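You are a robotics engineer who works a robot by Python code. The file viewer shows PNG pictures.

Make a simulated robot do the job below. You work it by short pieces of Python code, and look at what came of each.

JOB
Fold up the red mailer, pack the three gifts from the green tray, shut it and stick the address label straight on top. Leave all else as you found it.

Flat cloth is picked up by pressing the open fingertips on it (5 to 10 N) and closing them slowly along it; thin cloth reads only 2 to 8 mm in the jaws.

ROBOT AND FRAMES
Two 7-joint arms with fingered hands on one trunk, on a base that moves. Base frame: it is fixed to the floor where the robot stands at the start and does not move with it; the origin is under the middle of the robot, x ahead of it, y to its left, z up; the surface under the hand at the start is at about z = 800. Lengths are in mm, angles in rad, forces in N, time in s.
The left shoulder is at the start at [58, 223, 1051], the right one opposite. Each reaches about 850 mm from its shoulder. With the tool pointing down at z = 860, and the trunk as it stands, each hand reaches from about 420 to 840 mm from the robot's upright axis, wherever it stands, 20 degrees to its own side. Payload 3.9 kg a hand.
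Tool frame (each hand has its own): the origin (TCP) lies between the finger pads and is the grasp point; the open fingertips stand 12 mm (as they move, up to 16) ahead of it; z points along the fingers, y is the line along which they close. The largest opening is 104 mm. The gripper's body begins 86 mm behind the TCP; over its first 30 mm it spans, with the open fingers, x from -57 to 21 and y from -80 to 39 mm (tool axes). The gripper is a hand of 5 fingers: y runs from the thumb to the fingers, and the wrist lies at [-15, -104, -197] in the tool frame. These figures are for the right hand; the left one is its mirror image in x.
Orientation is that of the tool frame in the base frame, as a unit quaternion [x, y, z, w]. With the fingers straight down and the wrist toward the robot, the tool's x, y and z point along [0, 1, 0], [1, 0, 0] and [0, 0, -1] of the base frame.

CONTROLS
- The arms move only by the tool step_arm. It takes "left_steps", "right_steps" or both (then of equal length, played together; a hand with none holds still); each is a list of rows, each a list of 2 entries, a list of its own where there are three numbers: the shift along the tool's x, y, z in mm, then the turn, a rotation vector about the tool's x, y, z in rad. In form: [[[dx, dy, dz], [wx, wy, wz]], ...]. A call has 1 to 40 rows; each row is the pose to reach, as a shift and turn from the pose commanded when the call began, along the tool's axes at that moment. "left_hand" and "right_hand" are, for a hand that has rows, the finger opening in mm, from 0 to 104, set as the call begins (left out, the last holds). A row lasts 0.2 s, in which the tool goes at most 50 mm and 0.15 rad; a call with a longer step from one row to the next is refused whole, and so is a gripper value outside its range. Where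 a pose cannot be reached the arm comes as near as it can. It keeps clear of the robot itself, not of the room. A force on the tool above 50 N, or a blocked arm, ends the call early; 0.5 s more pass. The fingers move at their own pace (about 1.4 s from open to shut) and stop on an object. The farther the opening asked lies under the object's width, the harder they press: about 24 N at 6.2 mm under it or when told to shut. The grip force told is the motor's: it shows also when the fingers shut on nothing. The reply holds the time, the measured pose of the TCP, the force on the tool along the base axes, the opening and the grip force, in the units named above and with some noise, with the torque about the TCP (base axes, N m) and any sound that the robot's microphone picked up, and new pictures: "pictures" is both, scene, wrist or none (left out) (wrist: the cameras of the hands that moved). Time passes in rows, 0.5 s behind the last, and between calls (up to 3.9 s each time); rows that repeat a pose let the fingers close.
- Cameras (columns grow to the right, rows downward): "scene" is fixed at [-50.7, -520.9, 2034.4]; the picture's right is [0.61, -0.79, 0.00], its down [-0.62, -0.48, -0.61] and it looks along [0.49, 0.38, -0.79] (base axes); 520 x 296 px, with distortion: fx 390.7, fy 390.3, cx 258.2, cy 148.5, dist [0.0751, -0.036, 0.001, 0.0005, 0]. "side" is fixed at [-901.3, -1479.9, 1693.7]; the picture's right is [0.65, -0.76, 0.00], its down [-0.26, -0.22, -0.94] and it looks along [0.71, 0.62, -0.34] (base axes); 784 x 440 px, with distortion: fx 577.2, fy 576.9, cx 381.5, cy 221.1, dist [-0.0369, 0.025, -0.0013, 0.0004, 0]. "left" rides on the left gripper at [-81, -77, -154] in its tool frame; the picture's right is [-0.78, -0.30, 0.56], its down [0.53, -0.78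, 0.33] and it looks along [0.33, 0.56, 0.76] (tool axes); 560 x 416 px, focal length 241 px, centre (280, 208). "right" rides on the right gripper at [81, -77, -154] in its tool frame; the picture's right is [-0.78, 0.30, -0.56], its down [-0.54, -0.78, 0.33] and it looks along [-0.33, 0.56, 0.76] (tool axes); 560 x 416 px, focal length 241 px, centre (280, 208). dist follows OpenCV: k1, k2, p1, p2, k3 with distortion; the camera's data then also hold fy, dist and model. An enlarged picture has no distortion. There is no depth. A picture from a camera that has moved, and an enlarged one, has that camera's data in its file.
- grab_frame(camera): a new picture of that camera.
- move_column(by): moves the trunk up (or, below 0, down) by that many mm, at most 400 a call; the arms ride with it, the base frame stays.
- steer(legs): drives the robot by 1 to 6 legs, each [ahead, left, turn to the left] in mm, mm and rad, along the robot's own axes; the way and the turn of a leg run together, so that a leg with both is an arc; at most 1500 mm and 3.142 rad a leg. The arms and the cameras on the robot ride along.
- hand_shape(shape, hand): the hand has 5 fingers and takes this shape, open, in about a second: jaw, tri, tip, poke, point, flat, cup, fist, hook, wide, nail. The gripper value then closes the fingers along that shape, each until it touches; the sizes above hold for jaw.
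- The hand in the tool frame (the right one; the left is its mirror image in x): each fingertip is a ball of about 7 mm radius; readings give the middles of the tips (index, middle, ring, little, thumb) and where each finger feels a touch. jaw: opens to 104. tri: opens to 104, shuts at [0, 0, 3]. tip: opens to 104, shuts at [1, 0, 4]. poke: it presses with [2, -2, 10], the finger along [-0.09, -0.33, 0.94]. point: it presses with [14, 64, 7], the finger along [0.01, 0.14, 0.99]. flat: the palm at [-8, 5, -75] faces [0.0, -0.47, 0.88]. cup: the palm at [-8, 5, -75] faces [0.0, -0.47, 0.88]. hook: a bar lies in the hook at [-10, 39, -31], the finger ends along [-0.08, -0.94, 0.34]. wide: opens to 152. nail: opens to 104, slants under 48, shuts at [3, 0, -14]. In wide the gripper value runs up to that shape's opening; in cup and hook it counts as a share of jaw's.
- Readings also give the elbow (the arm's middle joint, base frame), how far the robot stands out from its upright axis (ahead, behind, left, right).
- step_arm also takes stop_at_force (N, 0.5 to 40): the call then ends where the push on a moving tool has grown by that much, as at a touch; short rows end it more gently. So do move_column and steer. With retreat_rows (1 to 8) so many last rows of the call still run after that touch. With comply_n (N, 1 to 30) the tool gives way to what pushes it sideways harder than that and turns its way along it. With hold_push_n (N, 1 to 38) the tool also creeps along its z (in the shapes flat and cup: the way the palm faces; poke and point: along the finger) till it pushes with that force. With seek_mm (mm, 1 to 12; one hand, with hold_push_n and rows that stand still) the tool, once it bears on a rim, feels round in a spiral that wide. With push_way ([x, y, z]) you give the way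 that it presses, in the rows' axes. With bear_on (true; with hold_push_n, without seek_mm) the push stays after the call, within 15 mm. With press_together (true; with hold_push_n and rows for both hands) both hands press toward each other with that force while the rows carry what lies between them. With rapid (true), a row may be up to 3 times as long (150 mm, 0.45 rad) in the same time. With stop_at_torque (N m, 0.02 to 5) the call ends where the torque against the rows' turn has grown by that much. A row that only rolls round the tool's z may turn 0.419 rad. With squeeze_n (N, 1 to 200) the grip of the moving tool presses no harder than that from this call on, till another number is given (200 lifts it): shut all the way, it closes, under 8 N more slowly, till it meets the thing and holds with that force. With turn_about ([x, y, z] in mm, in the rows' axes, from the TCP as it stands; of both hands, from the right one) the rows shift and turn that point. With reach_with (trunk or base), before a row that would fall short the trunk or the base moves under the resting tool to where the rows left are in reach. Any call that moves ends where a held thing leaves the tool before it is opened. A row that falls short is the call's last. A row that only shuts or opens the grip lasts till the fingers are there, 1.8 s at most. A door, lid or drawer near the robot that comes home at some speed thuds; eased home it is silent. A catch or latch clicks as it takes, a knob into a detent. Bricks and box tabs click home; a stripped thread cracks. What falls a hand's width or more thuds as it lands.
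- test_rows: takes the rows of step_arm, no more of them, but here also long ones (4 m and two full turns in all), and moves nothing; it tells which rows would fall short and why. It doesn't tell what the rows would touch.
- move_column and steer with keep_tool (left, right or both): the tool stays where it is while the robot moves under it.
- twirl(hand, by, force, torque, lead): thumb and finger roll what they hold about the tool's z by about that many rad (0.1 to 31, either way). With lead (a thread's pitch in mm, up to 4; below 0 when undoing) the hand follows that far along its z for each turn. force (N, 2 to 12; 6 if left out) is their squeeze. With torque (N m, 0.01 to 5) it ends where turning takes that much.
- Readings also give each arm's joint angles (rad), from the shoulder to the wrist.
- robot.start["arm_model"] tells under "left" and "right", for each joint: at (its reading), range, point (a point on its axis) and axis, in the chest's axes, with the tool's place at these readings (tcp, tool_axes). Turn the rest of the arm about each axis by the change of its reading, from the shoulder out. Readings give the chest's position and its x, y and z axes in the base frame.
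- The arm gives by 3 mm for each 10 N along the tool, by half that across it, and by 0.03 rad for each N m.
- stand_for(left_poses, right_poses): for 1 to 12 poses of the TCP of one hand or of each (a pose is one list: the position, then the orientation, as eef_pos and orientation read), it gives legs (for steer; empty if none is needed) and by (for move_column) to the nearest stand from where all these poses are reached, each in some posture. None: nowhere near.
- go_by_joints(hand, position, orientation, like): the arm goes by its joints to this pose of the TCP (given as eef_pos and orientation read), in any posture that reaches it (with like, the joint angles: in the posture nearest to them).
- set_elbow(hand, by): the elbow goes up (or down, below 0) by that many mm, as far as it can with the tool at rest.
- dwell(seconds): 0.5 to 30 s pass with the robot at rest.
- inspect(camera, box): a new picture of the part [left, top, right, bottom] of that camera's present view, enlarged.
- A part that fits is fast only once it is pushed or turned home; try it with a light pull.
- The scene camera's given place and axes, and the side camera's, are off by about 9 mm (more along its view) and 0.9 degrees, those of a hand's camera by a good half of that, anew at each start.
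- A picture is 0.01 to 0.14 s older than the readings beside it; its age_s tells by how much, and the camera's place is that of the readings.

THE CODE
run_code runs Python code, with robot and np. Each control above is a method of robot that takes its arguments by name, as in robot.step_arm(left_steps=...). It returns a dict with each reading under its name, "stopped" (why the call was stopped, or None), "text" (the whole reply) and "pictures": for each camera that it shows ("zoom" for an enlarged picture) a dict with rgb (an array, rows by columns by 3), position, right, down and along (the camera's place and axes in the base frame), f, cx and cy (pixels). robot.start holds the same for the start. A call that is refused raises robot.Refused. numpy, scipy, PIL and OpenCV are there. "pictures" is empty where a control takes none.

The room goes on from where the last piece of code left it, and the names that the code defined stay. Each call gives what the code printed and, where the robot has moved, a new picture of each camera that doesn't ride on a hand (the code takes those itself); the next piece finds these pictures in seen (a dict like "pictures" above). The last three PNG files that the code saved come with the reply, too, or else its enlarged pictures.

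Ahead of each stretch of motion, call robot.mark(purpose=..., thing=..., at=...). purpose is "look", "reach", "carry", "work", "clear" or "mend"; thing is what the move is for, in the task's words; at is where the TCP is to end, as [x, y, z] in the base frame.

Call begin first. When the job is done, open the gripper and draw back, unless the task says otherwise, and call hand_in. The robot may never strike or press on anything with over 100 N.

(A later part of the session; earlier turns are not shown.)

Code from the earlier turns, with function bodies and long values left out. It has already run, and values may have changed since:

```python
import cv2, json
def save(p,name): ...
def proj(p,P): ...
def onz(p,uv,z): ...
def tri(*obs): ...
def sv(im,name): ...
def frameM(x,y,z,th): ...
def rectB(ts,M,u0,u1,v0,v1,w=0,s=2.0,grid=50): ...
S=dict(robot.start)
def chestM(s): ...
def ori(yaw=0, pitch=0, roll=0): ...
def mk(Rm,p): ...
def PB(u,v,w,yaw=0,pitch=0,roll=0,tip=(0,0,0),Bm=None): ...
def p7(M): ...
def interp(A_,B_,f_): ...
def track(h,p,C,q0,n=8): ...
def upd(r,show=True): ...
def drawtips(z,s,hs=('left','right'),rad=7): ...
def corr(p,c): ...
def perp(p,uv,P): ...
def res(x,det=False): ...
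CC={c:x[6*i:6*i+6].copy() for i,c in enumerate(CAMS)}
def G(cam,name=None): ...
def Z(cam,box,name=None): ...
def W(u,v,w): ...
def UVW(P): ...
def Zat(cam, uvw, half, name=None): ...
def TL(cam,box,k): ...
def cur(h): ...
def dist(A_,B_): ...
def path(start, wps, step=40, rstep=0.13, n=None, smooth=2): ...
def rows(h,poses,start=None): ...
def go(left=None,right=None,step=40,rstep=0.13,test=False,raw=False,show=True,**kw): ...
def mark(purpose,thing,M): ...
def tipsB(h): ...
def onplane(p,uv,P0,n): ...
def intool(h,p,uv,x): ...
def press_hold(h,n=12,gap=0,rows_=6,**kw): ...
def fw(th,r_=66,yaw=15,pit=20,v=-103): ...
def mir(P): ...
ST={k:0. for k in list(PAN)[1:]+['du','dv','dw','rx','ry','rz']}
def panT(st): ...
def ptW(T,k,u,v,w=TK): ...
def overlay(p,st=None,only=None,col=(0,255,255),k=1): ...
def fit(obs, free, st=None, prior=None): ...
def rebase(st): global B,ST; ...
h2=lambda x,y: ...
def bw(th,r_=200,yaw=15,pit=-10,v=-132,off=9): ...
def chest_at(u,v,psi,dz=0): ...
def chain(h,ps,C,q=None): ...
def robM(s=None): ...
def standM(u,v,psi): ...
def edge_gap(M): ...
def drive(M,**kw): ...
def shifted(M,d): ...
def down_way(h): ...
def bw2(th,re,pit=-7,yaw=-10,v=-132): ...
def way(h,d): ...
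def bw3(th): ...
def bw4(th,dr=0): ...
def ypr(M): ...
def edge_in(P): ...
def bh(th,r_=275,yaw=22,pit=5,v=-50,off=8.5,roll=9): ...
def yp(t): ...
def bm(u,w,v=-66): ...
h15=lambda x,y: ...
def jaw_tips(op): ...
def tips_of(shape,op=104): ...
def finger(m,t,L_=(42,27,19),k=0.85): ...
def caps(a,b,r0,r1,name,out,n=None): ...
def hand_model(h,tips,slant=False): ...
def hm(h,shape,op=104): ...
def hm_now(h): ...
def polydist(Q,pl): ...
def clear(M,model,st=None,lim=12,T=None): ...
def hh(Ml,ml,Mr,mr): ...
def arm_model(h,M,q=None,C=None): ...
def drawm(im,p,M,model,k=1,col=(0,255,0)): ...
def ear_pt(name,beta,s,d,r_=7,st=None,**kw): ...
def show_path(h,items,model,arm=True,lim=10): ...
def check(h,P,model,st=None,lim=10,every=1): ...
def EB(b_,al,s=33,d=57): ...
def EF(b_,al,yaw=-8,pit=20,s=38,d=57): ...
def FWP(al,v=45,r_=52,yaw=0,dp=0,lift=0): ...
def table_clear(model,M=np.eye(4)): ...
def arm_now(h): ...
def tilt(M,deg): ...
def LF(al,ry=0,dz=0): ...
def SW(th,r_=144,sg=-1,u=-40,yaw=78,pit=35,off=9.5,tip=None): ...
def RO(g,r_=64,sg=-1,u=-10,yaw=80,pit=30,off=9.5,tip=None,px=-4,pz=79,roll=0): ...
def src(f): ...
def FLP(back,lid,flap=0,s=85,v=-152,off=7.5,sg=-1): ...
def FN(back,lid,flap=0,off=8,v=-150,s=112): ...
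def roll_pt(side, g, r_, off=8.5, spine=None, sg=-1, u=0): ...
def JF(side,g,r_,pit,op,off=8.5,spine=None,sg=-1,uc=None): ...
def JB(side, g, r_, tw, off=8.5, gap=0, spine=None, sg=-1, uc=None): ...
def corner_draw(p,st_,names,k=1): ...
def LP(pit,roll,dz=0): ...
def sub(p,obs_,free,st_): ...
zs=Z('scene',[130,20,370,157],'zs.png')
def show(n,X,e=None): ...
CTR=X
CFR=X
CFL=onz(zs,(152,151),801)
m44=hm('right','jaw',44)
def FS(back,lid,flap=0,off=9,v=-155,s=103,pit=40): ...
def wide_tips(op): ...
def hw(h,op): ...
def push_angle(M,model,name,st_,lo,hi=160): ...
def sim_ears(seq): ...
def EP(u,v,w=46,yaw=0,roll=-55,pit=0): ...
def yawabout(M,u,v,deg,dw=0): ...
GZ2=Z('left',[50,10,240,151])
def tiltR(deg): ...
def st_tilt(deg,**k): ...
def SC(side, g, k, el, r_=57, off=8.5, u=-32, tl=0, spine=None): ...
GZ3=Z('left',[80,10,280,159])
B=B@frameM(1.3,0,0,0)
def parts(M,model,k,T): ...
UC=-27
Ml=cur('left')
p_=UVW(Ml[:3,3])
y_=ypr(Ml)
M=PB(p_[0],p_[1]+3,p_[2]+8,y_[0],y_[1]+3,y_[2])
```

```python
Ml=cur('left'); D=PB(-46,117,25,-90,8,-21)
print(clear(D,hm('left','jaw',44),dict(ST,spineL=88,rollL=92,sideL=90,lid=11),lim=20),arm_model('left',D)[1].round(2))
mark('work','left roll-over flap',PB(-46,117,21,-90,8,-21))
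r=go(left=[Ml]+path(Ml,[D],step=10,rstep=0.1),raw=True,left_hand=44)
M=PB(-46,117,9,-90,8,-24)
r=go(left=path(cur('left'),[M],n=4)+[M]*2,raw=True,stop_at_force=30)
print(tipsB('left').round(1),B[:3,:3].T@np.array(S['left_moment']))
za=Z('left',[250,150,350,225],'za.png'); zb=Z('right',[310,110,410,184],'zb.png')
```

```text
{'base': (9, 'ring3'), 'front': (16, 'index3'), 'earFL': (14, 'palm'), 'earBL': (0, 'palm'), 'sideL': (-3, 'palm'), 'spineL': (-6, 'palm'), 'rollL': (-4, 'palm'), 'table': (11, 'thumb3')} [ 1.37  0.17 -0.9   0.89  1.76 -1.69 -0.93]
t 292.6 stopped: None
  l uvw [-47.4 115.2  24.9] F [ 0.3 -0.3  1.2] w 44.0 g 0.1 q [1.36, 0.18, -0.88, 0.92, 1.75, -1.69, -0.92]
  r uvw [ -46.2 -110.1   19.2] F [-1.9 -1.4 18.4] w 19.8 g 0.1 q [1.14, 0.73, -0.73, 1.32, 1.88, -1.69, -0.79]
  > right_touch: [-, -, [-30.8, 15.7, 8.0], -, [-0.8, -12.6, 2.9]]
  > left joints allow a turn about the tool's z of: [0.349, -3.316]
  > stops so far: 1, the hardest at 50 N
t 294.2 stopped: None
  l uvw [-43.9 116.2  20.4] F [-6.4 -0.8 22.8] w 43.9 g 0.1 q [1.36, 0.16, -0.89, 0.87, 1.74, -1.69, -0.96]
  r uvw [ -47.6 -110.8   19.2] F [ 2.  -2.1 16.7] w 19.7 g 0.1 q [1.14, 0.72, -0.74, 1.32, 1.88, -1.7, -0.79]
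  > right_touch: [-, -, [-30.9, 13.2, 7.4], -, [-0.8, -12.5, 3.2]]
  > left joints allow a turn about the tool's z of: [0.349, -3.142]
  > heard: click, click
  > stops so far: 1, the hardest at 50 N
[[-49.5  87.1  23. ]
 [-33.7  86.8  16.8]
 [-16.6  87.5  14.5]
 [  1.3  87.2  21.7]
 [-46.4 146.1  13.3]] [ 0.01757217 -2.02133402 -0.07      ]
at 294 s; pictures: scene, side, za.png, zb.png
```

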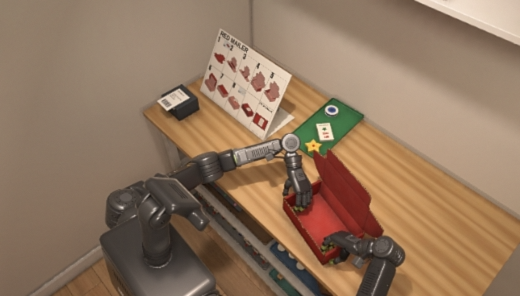

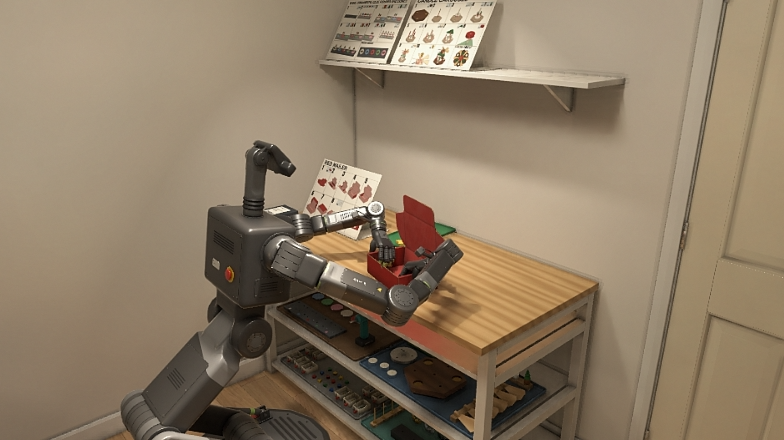

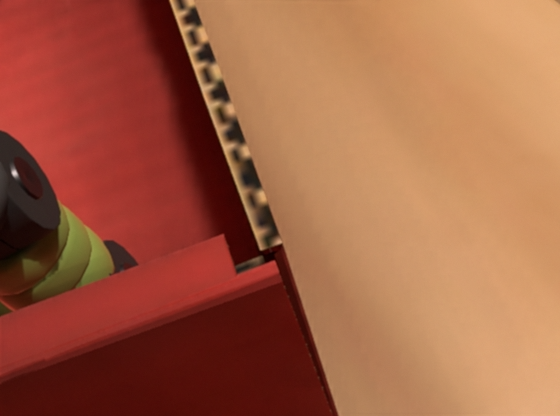

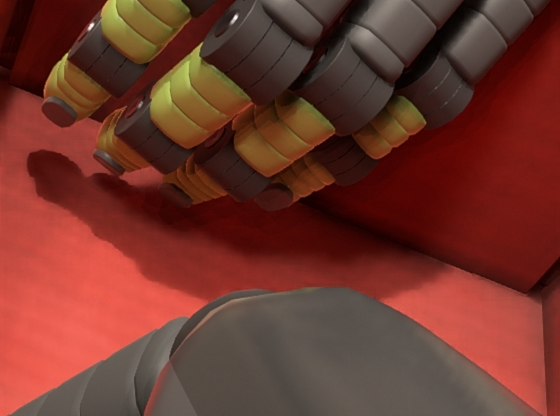

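```python
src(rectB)
ST.update(sideL=90,spineL=90,rollL=90,sideR=90,spineR=90,rollR=90,earFL=90,earBL=90,earFR=90,earBR=90,front=90,lid=11)
zs4=Z('scene',[265,85,375,170],'zs.png')
def top(p,z,x0=740,x1=1190,y0=-220,y1=120,s=2.0):
    xs=np.arange(x1,x0,-1/s); ys=np.arange(y1,y0,-1/s); X,Y=np.meshgrid(xs,ys,indexing='ij'); P=np.c_[X.ravel(),Y.ravel(),np.full(X.size,z)]
    uv=proj(p,P).astype(np.float32); im=cv2.remap(np.ascontiguousarray(p['rgb']),uv[:,0].reshape(X.shape),uv[:,1].reshape(X.shape),cv2.INTER_CUBIC)
    for x in range(int(np.ceil(x0/50)*50),x1,50): r_=int((x1-x)*s); im[r_,::4]=255; cv2.putText(im,str(x),(2,r_-2),0,0.4,(255,255,255),1)
    for y in range(int(np.ceil(y0/50)*50),y1,50): c_=int((y1-y)*s); im[::4,min(c_,im.shape[1]-1)]=255; cv2.putText(im,str(y),(c_+2,12),0,0.4,(255,255,255),1)
    return im
sv(np.hstack([top(zs,812),top(zs4,812)]),'tray.png')
```

```text
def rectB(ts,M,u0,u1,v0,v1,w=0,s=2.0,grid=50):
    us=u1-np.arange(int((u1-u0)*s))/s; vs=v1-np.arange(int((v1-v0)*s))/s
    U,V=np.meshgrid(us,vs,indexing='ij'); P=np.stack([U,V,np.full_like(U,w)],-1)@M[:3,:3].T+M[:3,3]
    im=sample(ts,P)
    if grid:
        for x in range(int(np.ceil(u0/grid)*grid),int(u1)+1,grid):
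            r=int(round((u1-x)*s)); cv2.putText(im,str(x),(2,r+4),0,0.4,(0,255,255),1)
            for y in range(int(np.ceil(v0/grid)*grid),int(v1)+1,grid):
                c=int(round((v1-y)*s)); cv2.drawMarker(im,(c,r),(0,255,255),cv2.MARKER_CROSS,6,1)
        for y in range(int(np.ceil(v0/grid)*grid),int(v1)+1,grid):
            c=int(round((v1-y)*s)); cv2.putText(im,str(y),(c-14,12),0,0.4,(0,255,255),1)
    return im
at 294 s; pictures: zs.png, tray.png
```

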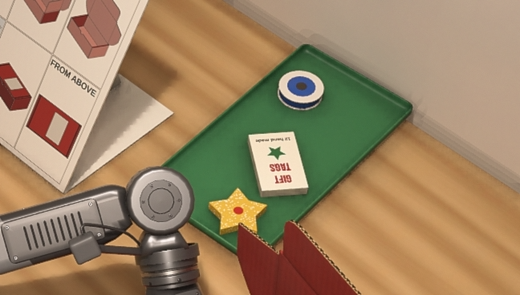

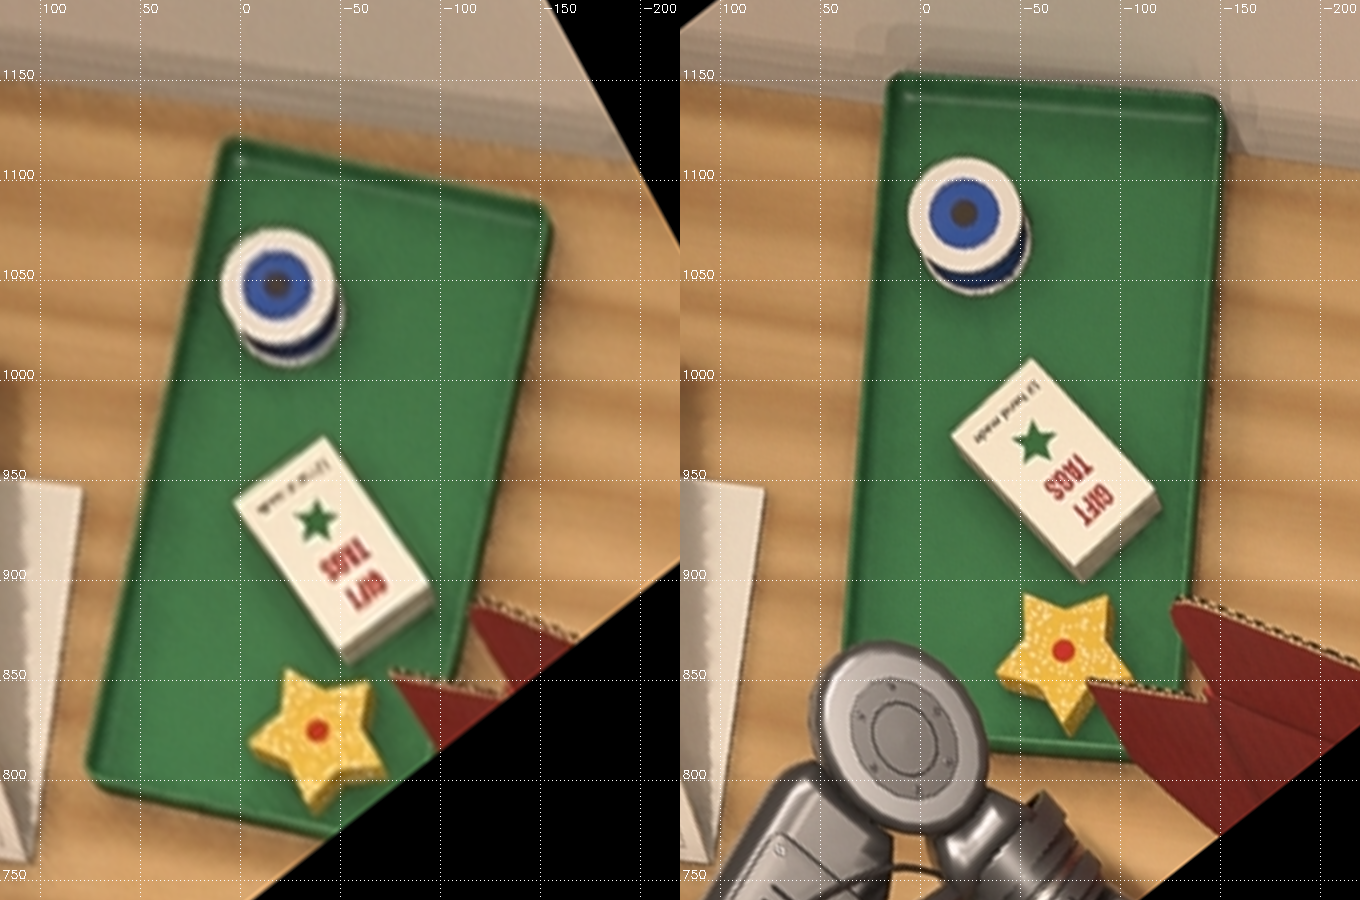

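```python
def Wp(x,y,z,yaw=0,pitch=0,roll=0,tip=(0,0,0)):
    Rm=ori(yaw,pitch,roll); return mk(Rm,np.array([x,y,z],float)-Rm@np.array(tip,float))
st_c,e=tri((zs4,(238,211)),(GZ2,(384,280)),(GZ3,(413,288))); print('star',st_c.round(1),e)
re_c,e=tri((zs4,(301,86)),(GZ2,(141,62)),(GZ3,(132,71))); print('reel',re_c.round(1),e)
tg=[]
for a_,b_,c_ in[((247,134),(182,160),(207,173)),((294,131),(250,132),(252,142)),((308,188),(409,198),(403,205)),((261,193),(361,234),(379,242))]:
    X,e=tri((zs4,a_),(GZ2,b_),(GZ3,c_)); tg.append(X); print('tag',X.round(1),e)
tg=np.array(tg); tg_c=tg.mean(0); ax=(tg[0]+tg[1]-tg[2]-tg[3])/2; wd=(tg[1]+tg[2]-tg[0]-tg[3])/2
print(tg_c.round(1),np.linalg.norm(ax),np.degrees(np.arctan2(ax[1],ax[0])),np.linalg.norm(wd),np.degrees(np.arctan2(wd[1],wd[0])))
for uv in[(317,249),(402,250),(462,291),(415,321),(317,297)]:
    X=onz(GZ2,uv,st_c[2]); d=X-st_c; print('star tip',round(np.linalg.norm(d),1),round(np.degrees(np.arctan2(d[1],d[0]))))
print('rim',tri((GZ2,(122,346)),(GZ3,(232,364)))[0].round(0),tri((GZ2,(524,334)),(GZ3,(533,339)))[0].round(0))
ps=[Wp(*tg_c[:2],816,-46),Wp(*st_c[:2],816,-10),Wp(*re_c[:2],818,-10),PB(-10,4,17,-85),PB(-3,-62,17,0)]
r=robot.stand_for(left_poses=[p7(M) for M in ps]); print(r['text'])
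r=robot.stand_for(left_poses=[p7(M) for M in ps[:2]+[Wp(1037,-22,818,-10)]+ps[3:]]); print(r['text'])
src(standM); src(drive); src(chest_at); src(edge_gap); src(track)
```

```text
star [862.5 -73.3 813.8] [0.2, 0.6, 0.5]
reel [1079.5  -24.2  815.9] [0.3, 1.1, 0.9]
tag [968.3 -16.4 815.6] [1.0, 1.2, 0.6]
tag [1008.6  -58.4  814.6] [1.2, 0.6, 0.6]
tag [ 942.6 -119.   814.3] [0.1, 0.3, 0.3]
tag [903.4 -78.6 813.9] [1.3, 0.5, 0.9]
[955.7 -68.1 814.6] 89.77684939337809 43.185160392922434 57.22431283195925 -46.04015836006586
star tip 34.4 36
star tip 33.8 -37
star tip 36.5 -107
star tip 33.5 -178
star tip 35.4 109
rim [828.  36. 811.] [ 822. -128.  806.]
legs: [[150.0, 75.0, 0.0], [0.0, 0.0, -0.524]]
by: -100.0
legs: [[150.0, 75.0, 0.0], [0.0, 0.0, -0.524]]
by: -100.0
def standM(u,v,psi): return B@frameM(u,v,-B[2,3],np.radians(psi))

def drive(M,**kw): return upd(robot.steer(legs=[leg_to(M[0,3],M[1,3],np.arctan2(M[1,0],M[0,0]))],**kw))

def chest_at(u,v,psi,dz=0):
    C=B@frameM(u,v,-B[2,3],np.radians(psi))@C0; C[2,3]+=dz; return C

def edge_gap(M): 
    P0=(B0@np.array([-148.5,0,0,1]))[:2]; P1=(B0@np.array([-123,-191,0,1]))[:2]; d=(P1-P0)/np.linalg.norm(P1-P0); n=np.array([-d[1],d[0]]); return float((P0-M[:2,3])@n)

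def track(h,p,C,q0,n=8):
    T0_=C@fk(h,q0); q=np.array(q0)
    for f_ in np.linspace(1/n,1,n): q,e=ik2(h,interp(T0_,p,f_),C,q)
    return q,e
at 294 s; pictures: scene, side
```

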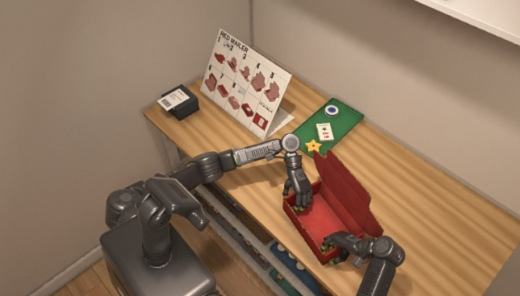

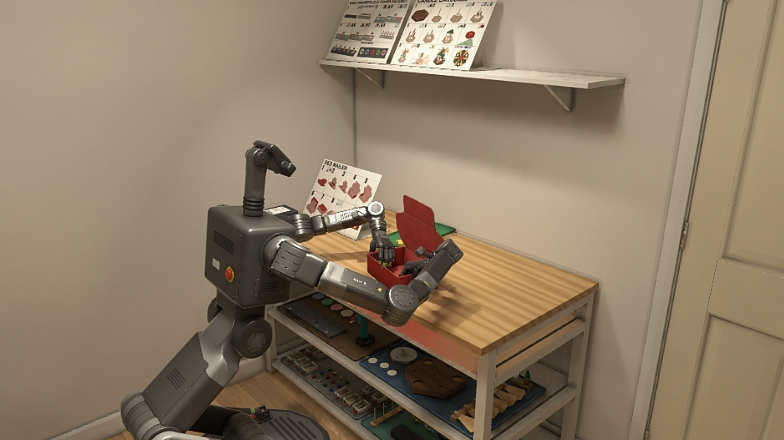

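```python
C0=np.linalg.inv(robM())@chestM(S); print(C0.round(3),edge_gap(robM()))
def standW(x,y,psi): return frameM(x,y,0,np.radians(psi))
def card_clear(model,M=np.eye(4)):
    P=model[0]@M[:3,:3].T+M[:3,3]; ex=(CFL-CFR); ex[2]=0; ex/=np.linalg.norm(ex); ey=CTR-CFR; ey-=ex*(ey@ex); h=np.linalg.norm(ey); ey/=h; n=np.cross(ex,ey)
    Q=P-CFR; d=np.hypot(polydist(np.c_[Q@ex,Q@ey],[(0,0),(422,0),(422,h),(0,h)]),Q@n)-model[1]; i=d.argmin(); return round(float(d[i])),model[2][i]
mL=hm('left','jaw',80)
picks={'tag':Wp(955.7,-68.1,815,-46,0,0),'star':Wp(824,-43,815,-10),'reel':Wp(1040,-18,816,-10,3,0),'reel0':Wp(1079,-24,816,-10,3,0),'ptag':PB(-12,4,16,-85),'pstar':PB(-3,-62,16,0),'preel':PB(-3,66,16,0)}
q0=np.array([1.2,0.3,-1.0,1.4,0.9,-1.6,0.6])
for x,y,psi in[(135,-60,-20),(135,-60,-35),(143,0,-25),(143,0,-35),(143,0,-45),(150,50,-35),(150,50,-45)]:
  for dz in(0,-80):
    C=standW(x,y,psi)@C0; C[2,3]+=dz; o=[]
    for k,M in picks.items():
        am,q,e=arm_model('left',M,q0,C); am,q,e=arm_model('left',M,q,C); o.append(f"{k}:{e:.0f}/{q[3]:.1f}/c{min(card_clear(am)[0],card_clear(mL,M)[0])}/t{table_clear(am)[0]}")
    print((x,y,psi,dz),round(edge_gap(standW(x,y,psi))),' '.join(o))
```

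```text
[[ 9.8600e-01 -1.0000e-03  1.6500e-01  1.1468e+01]
 [ 1.0000e-03  1.0000e+00 -1.0000e-03 -4.3200e-01]
 [-1.6500e-01  1.0000e-03  9.8600e-01  1.0552e+03]
 [ 0.0000e+00  0.0000e+00  0.0000e+00  1.0000e+00]] 408.6713640563463
(135, -60, -20, 0) 335 tag:23/0.1/c17/t164 star:0/1.5/c85/t65 reel:69/0.4/c11/t134 reel0:119/0.4/c4/t114 ptag:0/1.6/c177/t41 pstar:0/1.6/c233/t51 preel:0/1.9/c177/t33
(135, -60, -20, -80) 335 tag:22/0.1/c17/t132 star:0/1.5/c85/t21 reel:62/0.4/c14/t115 reel0:110/0.4/c8/t107 ptag:0/1.6/c152/t0 pstar:0/1.6/c220/t21 preel:0/1.9/c150/t-1
(135, -60, -35, 0) 335 tag:0/0.8/c17/t106 star:0/1.7/c85/t84 reel:2/0.1/c22/t165 reel0:54/0.4/c10/t139 ptag:0/1.8/c135/t37 pstar:0/1.8/c199/t37 preel:0/2.1/c135/t31
(135, -60, -35, -80) 335 tag:0/0.8/c15/t62 star:0/1.7/c85/t27 reel:2/0.1/c22/t126 reel0:45/0.4/c17/t108 ptag:0/1.8/c106/t-11 pstar:0/1.8/c186/t51 preel:0/2.1/c110/t33
(143, 0, -25, 0) 336 tag:4/0.1/c17/t171 star:0/1.5/c85/t63 reel:55/0.1/c9/t142 reel0:102/0.4/c-6/t121 ptag:0/1.5/c164/t47 pstar:0/1.4/c235/t64 preel:0/1.8/c163/t38
(143, 0, -25, -80) 336 tag:4/0.1/c17/t138 star:0/1.5/c85/t20 reel:49/0.1/c14/t115 reel0:93/0.4/c-4/t112 ptag:0/1.5/c138/t6 pstar:0/1.4/c222/t33 preel:0/1.8/c138/t5
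(143, 0, -35, 0) 336 tag:0/0.8/c12/t108 star:0/1.7/c85/t70 reel:15/0.2/c14/t158 reel0:61/0.1/c6/t138 ptag:0/1.7/c132/t40 pstar:0/1.6/c209/t52 preel:0/2.0/c134/t33
(143, 0, -35, -80) 336 tag:0/0.7/c10/t65 star:0/1.7/c85/t20 reel:11/0.2/c14/t118 reel0:54/0.1/c13/t113 ptag:0/1.7/c105/t-4 pstar:0/1.6/c198/t27 preel:0/2.0/c110/t35
(143, 0, -45, 0) 336 tag:0/1.0/c5/t97 star:0/1.8/c85/t103 reel:0/0.7/c-2/t114 reel0:20/0.1/c20/t160 ptag:0/1.8/c108/t41 pstar:0/1.8/c191/t42 preel:0/2.1/c110/t36
(143, 0, -45, -80) 336 tag:0/1.0/c1/t48 star:0/1.8/c85/t40 reel:0/0.7/c-3/t70 reel0:18/0.1/c21/t132 ptag:0/1.8/c79/t-8 pstar:0/1.7/c182/t68 preel:0/2.1/c94/t56
(150, 50, -35, 0) 336 tag:0/0.7/c9/t113 star:0/1.6/c85/t64 reel:13/0.4/c3/t157 reel0:68/0.1/c-4/t136 ptag:0/1.5/c138/t47 pstar:0/1.3/c225/t68 preel:0/1.8/c139/t40
(150, 50, -35, -80) 336 tag:0/0.7/c7/t72 star:0/1.6/c85/t18 reel:11/0.4/c4/t109 reel0:60/0.1/c4/t112 ptag:0/1.5/c112/t5 pstar:0/1.3/c212/t36 preel:0/1.8/c116/t27
(150, 50, -45, 0) 336 tag:0/1.0/c2/t96 star:0/1.8/c85/t82 reel:0/0.6/c-7/t117 reel0:25/0.1/c10/t156 ptag:0/1.7/c109/t42 pstar:0/1.5/c201/t55 preel:0/2.0/c114/t36
(150, 50, -45, -80) 336 tag:0/1.0/c-4/t49 star:0/1.8/c85/t26 reel:0/0.7/c-9/t74 reel0:22/0.1/c13/t131 ptag:0/1.7/c82/t-4 pstar:0/1.5/c190/t41 preel:0/2.0/c98/t59
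at 294 s; pictures: none, as the robot has not moved
```

```python
picks={'rim':Wp(818,-15,815,-5),'rim2':Wp(782,22,815,-12),'tag':Wp(917,-48,815,-54,0,10),'star':Wp(824,-43,815,-10),'reel':Wp(1040,-20,816,-30,2,20),'ptag':PB(-12,4,16,-85,0,10),'pstar':PB(-3,-62,16,0),'preel':PB(-3,66,16,0,2,20)}
for x,y,psi in[(140,-100,-25),(140,-100,-30),(140,-100,-38),(146,-60,-25),(146,-60,-30),(146,-60,-38),(150,-20,-32),(150,-20,-40)]:
    C=standW(x,y,psi)@C0; o=[]
    for k,M in picks.items():
        am,q,e=arm_model('left',M,q0,C); am,q,e=arm_model('left',M,q,C); o.append(f"{k}:{e:.0f}/{q[3]:.1f}/c{min(card_clear(am)[0],card_clear(mL,M)[0])}/t{table_clear(am)[0]}")
    print((x,y,psi),round(edge_gap(standW(x,y,psi))),' '.join(o))
print(S['stands out'],[ (j['range']) for j in robot.start['arm_model']['left']['joints']] if 'joints' in robot.start['arm_model']['left'] else robot.start['arm_model']['left'].keys())
```

```text
(140, -100, -25) 325 rim:0/1.7/c57/t73 rim2:0/1.9/c25/t91 tag:0/1.0/c22/t92 star:0/1.7/c85/t69 reel:26/0.1/c48/t149 ptag:0/1.9/c158/t39 pstar:0/1.8/c209/t36 preel:0/2.0/c184/t134
(140, -100, -30) 325 rim:0/1.8/c57/t87 rim2:0/1.9/c25/t122 tag:0/1.2/c22/t91 star:0/1.7/c85/t80 reel:0/0.2/c47/t154 ptag:0/2.0/c146/t41 pstar:0/1.9/c199/t32 preel:0/2.1/c174/t136
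(140, -100, -38) 325 rim:0/1.9/c57/t138 rim2:0/2.0/c25/t170 tag:0/1.3/c22/t103 star:0/1.8/c85/t119 reel:0/0.7/c33/t119 ptag:0/2.1/c132/t51 pstar:0/2.0/c184/t56 preel:0/2.2/c167/t158
(146, -60, -25) 325 rim:0/1.7/c57/t66 rim2:0/1.9/c25/t76 tag:0/1.0/c22/t91 star:0/1.6/c85/t64 reel:27/0.1/c44/t148 ptag:0/1.8/c151/t40 pstar:0/1.7/c213/t44 preel:0/1.9/c185/t133
(146, -60, -30) 325 rim:0/1.8/c57/t75 rim2:0/1.9/c25/t98 tag:0/1.2/c22/t89 star:0/1.7/c85/t71 reel:0/0.2/c44/t157 ptag:0/1.9/c138/t40 pstar:0/1.8/c203/t40 preel:0/2.0/c174/t136
(146, -60, -38) 325 rim:0/1.9/c57/t110 rim2:0/2.0/c25/t170 tag:0/1.3/c22/t97 star:0/1.8/c85/t97 reel:0/0.7/c26/t118 ptag:0/2.0/c120/t45 pstar:0/1.9/c188/t46 preel:0/2.1/c167/t158
(150, -20, -32) 326 rim:0/1.8/c57/t71 rim2:0/2.0/c25/t88 tag:0/1.2/c22/t87 star:0/1.7/c85/t68 reel:0/0.3/c37/t147 ptag:0/1.8/c131/t42 pstar:0/1.6/c206/t48 preel:0/1.8/c174/t136
(150, -20, -40) 326 rim:0/1.9/c57/t99 rim2:0/2.1/c25/t150 tag:0/1.3/c22/t95 star:0/1.8/c85/t89 reel:0/0.7/c20/t117 ptag:0/2.0/c111/t44 pstar:0/1.8/c192/t41 preel:0/2.0/c167/t158
[692.0, 426.0, 339.0, 508.0] dict_keys(['at', 'range', 'point', 'axis', 'slides', 'tcp', 'tool_axes'])
at 294 s; pictures: none, as the robot has not moved
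```

```python
Ml=cur('left'); Mr=cur('right')
RIMH=Wp(816,-14,868,-5)
wl=[shifted(Ml,(0,0,16)),PB(-44,117,75,-90,6,-12),PB(-42,122,122,-84,4,-6),PB(-25,215,125,-45,0,0),PB(40,305,105,-5,0,0),RIMH]
PARK=PB(-50,-275,235,15,15,0)
wr=[shifted(Mr,(0,0,14)),PB(-46,-116,80,93,6,12),PB(-46,-125,125,88,6,6),PB(-50,-205,180,55,10,0),PARK]
Pl=path(Ml,wl[:1],n=1)+path(wl[0],wl[1:]); n=len(Pl); Pr=path(Mr,wr[:1],n=1)+path(wr[0],wr[1:],n=n-1); print(n,max(dist(a,b)[0] for a,b in zip(Pr[:-1],Pr[1:])),max(dist(a,b)[1] for a,b in zip(Pr[:-1],Pr[1:])))
ST['back']=86
m44L=hm('left','jaw',44)
for h,P,m in(('left',Pl,m44L),('right',Pr,m44)):
    q=np.array(S[h+'_joint angles'])
    for i,M in enumerate(P):
        am,q,e=arm_model(h,M,q); c=clear(M,m,ST,lim=10)
        if i>0 and (c or e>1 or i==n-1): print(h,i,c,round(e),card_clear(am),table_clear(am),q.round(1))
go(left=Pl,right=Pr,raw=True,test=True);
```

```text
18 28.971751196795775 0.10123088431160844
left 17 {} 0 (153, 'forearm') (135, 'elbow') [ 1.5  0.3 -1.   0.9  0.8 -1.3  0.6]
right 17 {} 0 (797, 'upper') (352, 'forearm') [ 1.1  1.5 -0.4  2.1  1.4 -1.3  0.5]
test: every row is in reach
left fingertips at the last pose, as now bent (base frame): [[845.0, -20.0, 839.0], [846.0, -3.0, 839.0], [847.0, 14.0, 844.0], [852.0, 28.0, 857.0], [786.0, -9.0, 844.0]]
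right fingertips at the last pose, as now bent (base frame): [[459.0, -518.0, 1028.0], [457.0, -535.0, 1028.0], [452.0, -551.0, 1032.0], [453.0, -567.0, 1045.0], [425.0, -522.0, 1021.0]]
at 294 s; pictures: scene, side
```

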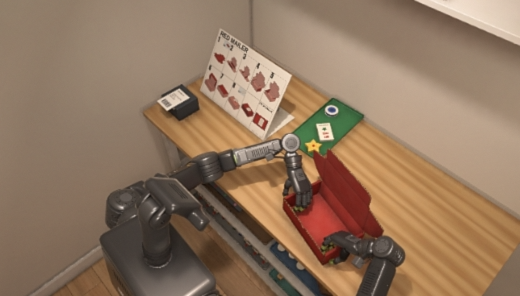

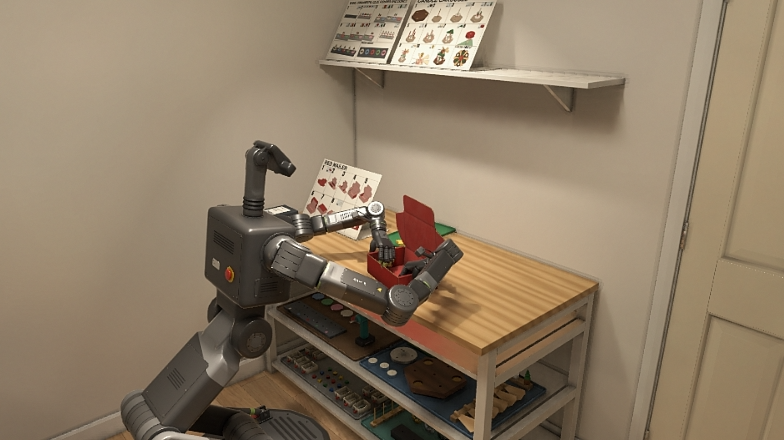

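```python
for h,P in (('left',Pl),('right',Pr)):
    print(h, 'cur',UVW(cur(h)[:3,3]).round(0), ypr(cur(h)))
    for M in P: print('  ',UVW(M[:3,3]).round(0), M[:3,3].round(0), np.round(ypr(M),0))
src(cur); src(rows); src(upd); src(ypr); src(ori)
print(S['text'])
```

```text
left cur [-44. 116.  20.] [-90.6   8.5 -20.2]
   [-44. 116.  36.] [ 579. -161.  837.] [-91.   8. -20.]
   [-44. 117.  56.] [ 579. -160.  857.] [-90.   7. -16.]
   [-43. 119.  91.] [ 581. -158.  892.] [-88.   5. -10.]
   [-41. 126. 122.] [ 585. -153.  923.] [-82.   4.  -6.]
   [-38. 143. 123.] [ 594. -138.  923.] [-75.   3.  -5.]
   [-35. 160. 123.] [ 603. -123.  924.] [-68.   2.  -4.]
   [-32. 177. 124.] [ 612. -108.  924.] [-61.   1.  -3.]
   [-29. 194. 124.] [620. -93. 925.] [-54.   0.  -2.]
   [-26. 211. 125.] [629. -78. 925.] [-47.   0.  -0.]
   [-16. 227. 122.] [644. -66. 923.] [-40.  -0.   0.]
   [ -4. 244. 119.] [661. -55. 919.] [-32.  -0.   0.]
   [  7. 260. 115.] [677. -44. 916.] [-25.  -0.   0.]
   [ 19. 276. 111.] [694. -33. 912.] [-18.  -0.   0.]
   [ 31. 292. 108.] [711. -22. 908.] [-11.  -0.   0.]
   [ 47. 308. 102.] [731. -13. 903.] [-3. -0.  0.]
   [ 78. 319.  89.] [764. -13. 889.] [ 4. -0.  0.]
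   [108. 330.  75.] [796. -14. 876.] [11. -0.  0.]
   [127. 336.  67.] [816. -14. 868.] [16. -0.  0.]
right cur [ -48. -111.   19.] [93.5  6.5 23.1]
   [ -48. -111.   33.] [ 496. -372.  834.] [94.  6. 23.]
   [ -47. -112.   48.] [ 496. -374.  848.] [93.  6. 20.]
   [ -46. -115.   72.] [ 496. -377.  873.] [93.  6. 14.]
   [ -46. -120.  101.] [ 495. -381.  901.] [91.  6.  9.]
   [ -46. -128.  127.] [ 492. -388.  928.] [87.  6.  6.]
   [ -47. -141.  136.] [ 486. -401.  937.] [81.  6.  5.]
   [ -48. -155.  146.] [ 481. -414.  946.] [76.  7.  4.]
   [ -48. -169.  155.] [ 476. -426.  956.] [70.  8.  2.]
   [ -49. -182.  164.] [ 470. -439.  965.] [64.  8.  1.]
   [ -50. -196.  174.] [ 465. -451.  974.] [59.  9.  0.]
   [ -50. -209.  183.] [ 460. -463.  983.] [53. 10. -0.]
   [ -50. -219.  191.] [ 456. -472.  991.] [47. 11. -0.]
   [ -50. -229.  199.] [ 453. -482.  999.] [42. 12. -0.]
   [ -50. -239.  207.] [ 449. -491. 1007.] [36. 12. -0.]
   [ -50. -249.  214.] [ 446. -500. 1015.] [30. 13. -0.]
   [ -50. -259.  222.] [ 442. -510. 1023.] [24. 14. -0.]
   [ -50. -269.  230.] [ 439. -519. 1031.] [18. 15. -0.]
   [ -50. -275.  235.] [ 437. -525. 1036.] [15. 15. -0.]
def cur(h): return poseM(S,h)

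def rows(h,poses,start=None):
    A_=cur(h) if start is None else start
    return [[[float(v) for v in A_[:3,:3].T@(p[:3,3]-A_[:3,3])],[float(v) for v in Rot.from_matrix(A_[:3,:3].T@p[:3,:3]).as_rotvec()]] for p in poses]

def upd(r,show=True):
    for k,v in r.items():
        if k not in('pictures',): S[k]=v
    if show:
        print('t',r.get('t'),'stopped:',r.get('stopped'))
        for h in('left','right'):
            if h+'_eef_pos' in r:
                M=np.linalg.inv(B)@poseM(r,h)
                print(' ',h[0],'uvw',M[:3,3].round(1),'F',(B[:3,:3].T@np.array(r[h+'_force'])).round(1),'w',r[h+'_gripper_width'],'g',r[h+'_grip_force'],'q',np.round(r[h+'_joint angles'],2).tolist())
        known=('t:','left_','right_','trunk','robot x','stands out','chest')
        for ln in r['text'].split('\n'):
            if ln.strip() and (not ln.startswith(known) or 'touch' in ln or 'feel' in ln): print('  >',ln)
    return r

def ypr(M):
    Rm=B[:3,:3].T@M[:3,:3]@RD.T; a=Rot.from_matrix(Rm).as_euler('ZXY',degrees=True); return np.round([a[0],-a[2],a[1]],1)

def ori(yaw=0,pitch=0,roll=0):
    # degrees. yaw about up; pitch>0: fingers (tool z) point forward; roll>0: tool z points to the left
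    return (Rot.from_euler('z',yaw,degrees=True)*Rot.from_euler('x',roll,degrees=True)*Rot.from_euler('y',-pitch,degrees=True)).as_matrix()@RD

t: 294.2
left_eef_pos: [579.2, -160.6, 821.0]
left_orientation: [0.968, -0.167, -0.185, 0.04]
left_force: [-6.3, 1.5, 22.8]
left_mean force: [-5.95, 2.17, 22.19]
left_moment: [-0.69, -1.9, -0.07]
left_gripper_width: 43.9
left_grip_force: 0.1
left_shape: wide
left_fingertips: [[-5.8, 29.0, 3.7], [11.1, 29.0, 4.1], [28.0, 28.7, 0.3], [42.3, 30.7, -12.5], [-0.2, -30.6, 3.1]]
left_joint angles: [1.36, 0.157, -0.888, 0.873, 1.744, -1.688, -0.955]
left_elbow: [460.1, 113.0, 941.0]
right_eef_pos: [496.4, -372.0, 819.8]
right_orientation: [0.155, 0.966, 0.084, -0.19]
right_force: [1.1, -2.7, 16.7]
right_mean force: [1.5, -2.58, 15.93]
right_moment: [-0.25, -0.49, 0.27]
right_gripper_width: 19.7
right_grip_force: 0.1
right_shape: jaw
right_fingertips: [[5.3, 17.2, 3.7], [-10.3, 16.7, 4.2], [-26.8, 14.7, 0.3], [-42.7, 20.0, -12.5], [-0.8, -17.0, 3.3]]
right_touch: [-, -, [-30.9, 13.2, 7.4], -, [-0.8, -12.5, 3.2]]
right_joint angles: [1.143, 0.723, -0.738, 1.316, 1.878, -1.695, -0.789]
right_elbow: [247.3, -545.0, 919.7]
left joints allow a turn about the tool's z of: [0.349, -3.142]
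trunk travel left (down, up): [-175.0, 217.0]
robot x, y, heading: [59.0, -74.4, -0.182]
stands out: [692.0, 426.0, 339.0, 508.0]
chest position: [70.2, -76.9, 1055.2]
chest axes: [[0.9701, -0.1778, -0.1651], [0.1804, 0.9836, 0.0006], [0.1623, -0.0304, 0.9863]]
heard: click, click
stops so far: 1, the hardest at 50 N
at 294 s; pictures: none, as the robot has not moved
```

```python
mark('mend','green tray',RIMH)
r=go(left=Pl,right=Pr,raw=True,right_hand=44,pictures='both')
print(list(r['pictures'].keys()))
pL=r['pictures']['left']; pR=r['pictures']['right']
print(cur('left')[:3,3].round(1),cur('right')[:3,3].round(1))
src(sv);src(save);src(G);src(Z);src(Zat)
```

```text
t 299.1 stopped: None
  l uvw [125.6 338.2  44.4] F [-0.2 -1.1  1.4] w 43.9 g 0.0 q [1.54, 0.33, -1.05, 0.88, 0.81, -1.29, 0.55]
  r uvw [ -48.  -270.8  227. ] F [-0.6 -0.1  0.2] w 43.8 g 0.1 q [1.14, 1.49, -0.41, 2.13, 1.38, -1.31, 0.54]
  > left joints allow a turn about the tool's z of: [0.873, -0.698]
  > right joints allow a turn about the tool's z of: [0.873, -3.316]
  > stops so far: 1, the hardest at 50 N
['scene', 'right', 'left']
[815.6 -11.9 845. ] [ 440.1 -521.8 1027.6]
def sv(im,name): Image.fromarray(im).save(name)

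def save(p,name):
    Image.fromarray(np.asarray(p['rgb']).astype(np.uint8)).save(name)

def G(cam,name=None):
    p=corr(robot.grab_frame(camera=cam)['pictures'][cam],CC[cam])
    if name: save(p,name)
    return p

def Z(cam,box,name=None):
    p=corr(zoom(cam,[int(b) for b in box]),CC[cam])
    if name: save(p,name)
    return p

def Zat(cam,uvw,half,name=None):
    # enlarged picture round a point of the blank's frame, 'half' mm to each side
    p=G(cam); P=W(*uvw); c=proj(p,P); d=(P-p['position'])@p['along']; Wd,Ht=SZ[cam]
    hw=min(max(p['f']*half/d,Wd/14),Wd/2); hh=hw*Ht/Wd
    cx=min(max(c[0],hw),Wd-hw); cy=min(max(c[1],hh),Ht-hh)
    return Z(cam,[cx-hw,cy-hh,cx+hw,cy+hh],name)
at 299 s; pictures: scene, side
```

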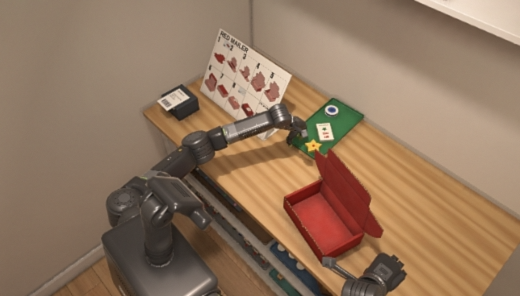

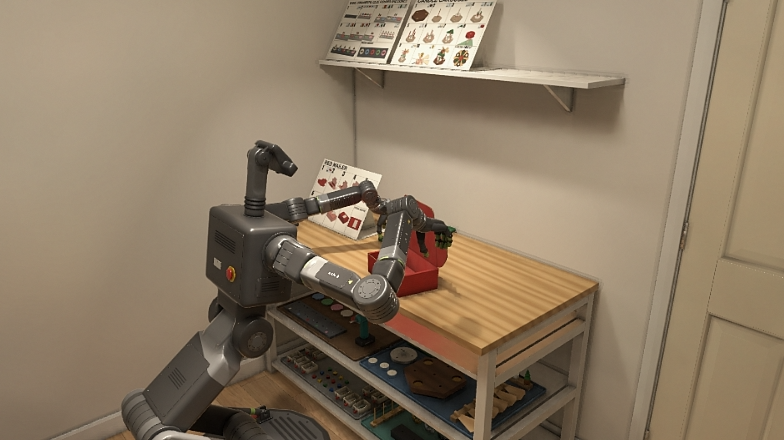

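```python
pl=G('left','l.png'); pr=G('right')
sv(overlay(pr,k=2),'r.png')
z=Zat('scene',(20,0,60),230); sv(overlay(z,k=1),'s.png')
```

```text
at 299 s; pictures: l.png, r.png, s.png
```

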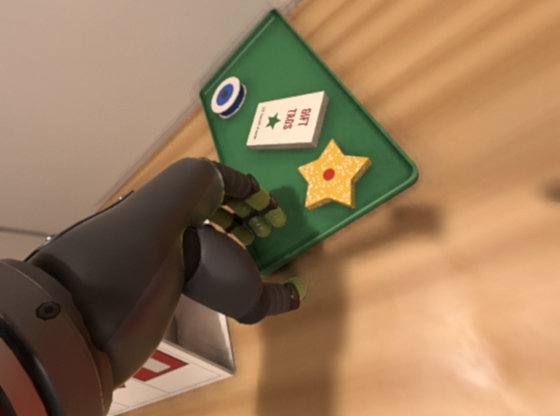

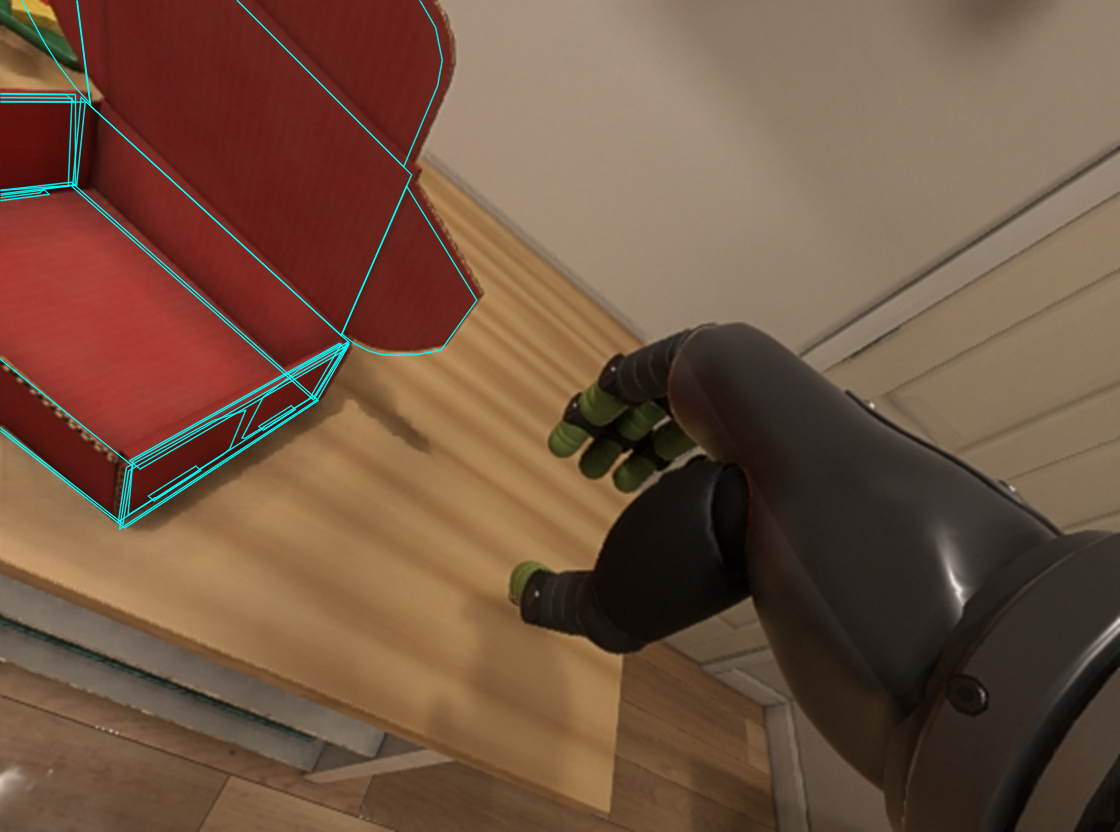

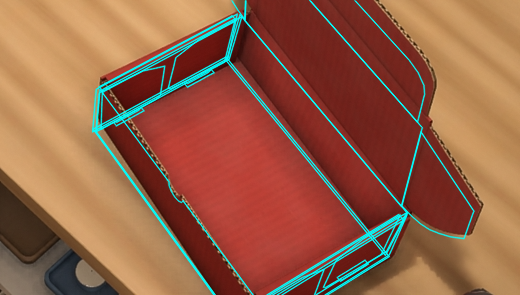

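```python
z1=Zat('scene',(0,100,45),110); z2=Zat('scene',(0,-100,45),110); z3=Zat('side',(0,0,60),170)
def big(p,k=2): return cv2.resize(np.ascontiguousarray(p['rgb']),None,fx=k,fy=k,interpolation=cv2.INTER_CUBIC)
sv(np.vstack([big(z1),overlay(z1,k=2)]),'a.png'); sv(np.vstack([big(z2),overlay(z2,k=2)]),'b.png'); sv(np.vstack([big(z3,1),overlay(z3,k=1)]),'c.png')
print(CC.keys()); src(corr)
```

```text
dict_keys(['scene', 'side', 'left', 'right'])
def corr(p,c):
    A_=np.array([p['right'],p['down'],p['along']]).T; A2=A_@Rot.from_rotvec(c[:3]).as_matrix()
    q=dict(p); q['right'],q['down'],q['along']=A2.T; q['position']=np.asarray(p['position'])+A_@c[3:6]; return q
at 299 s; pictures: a.png, b.png, c.png
```

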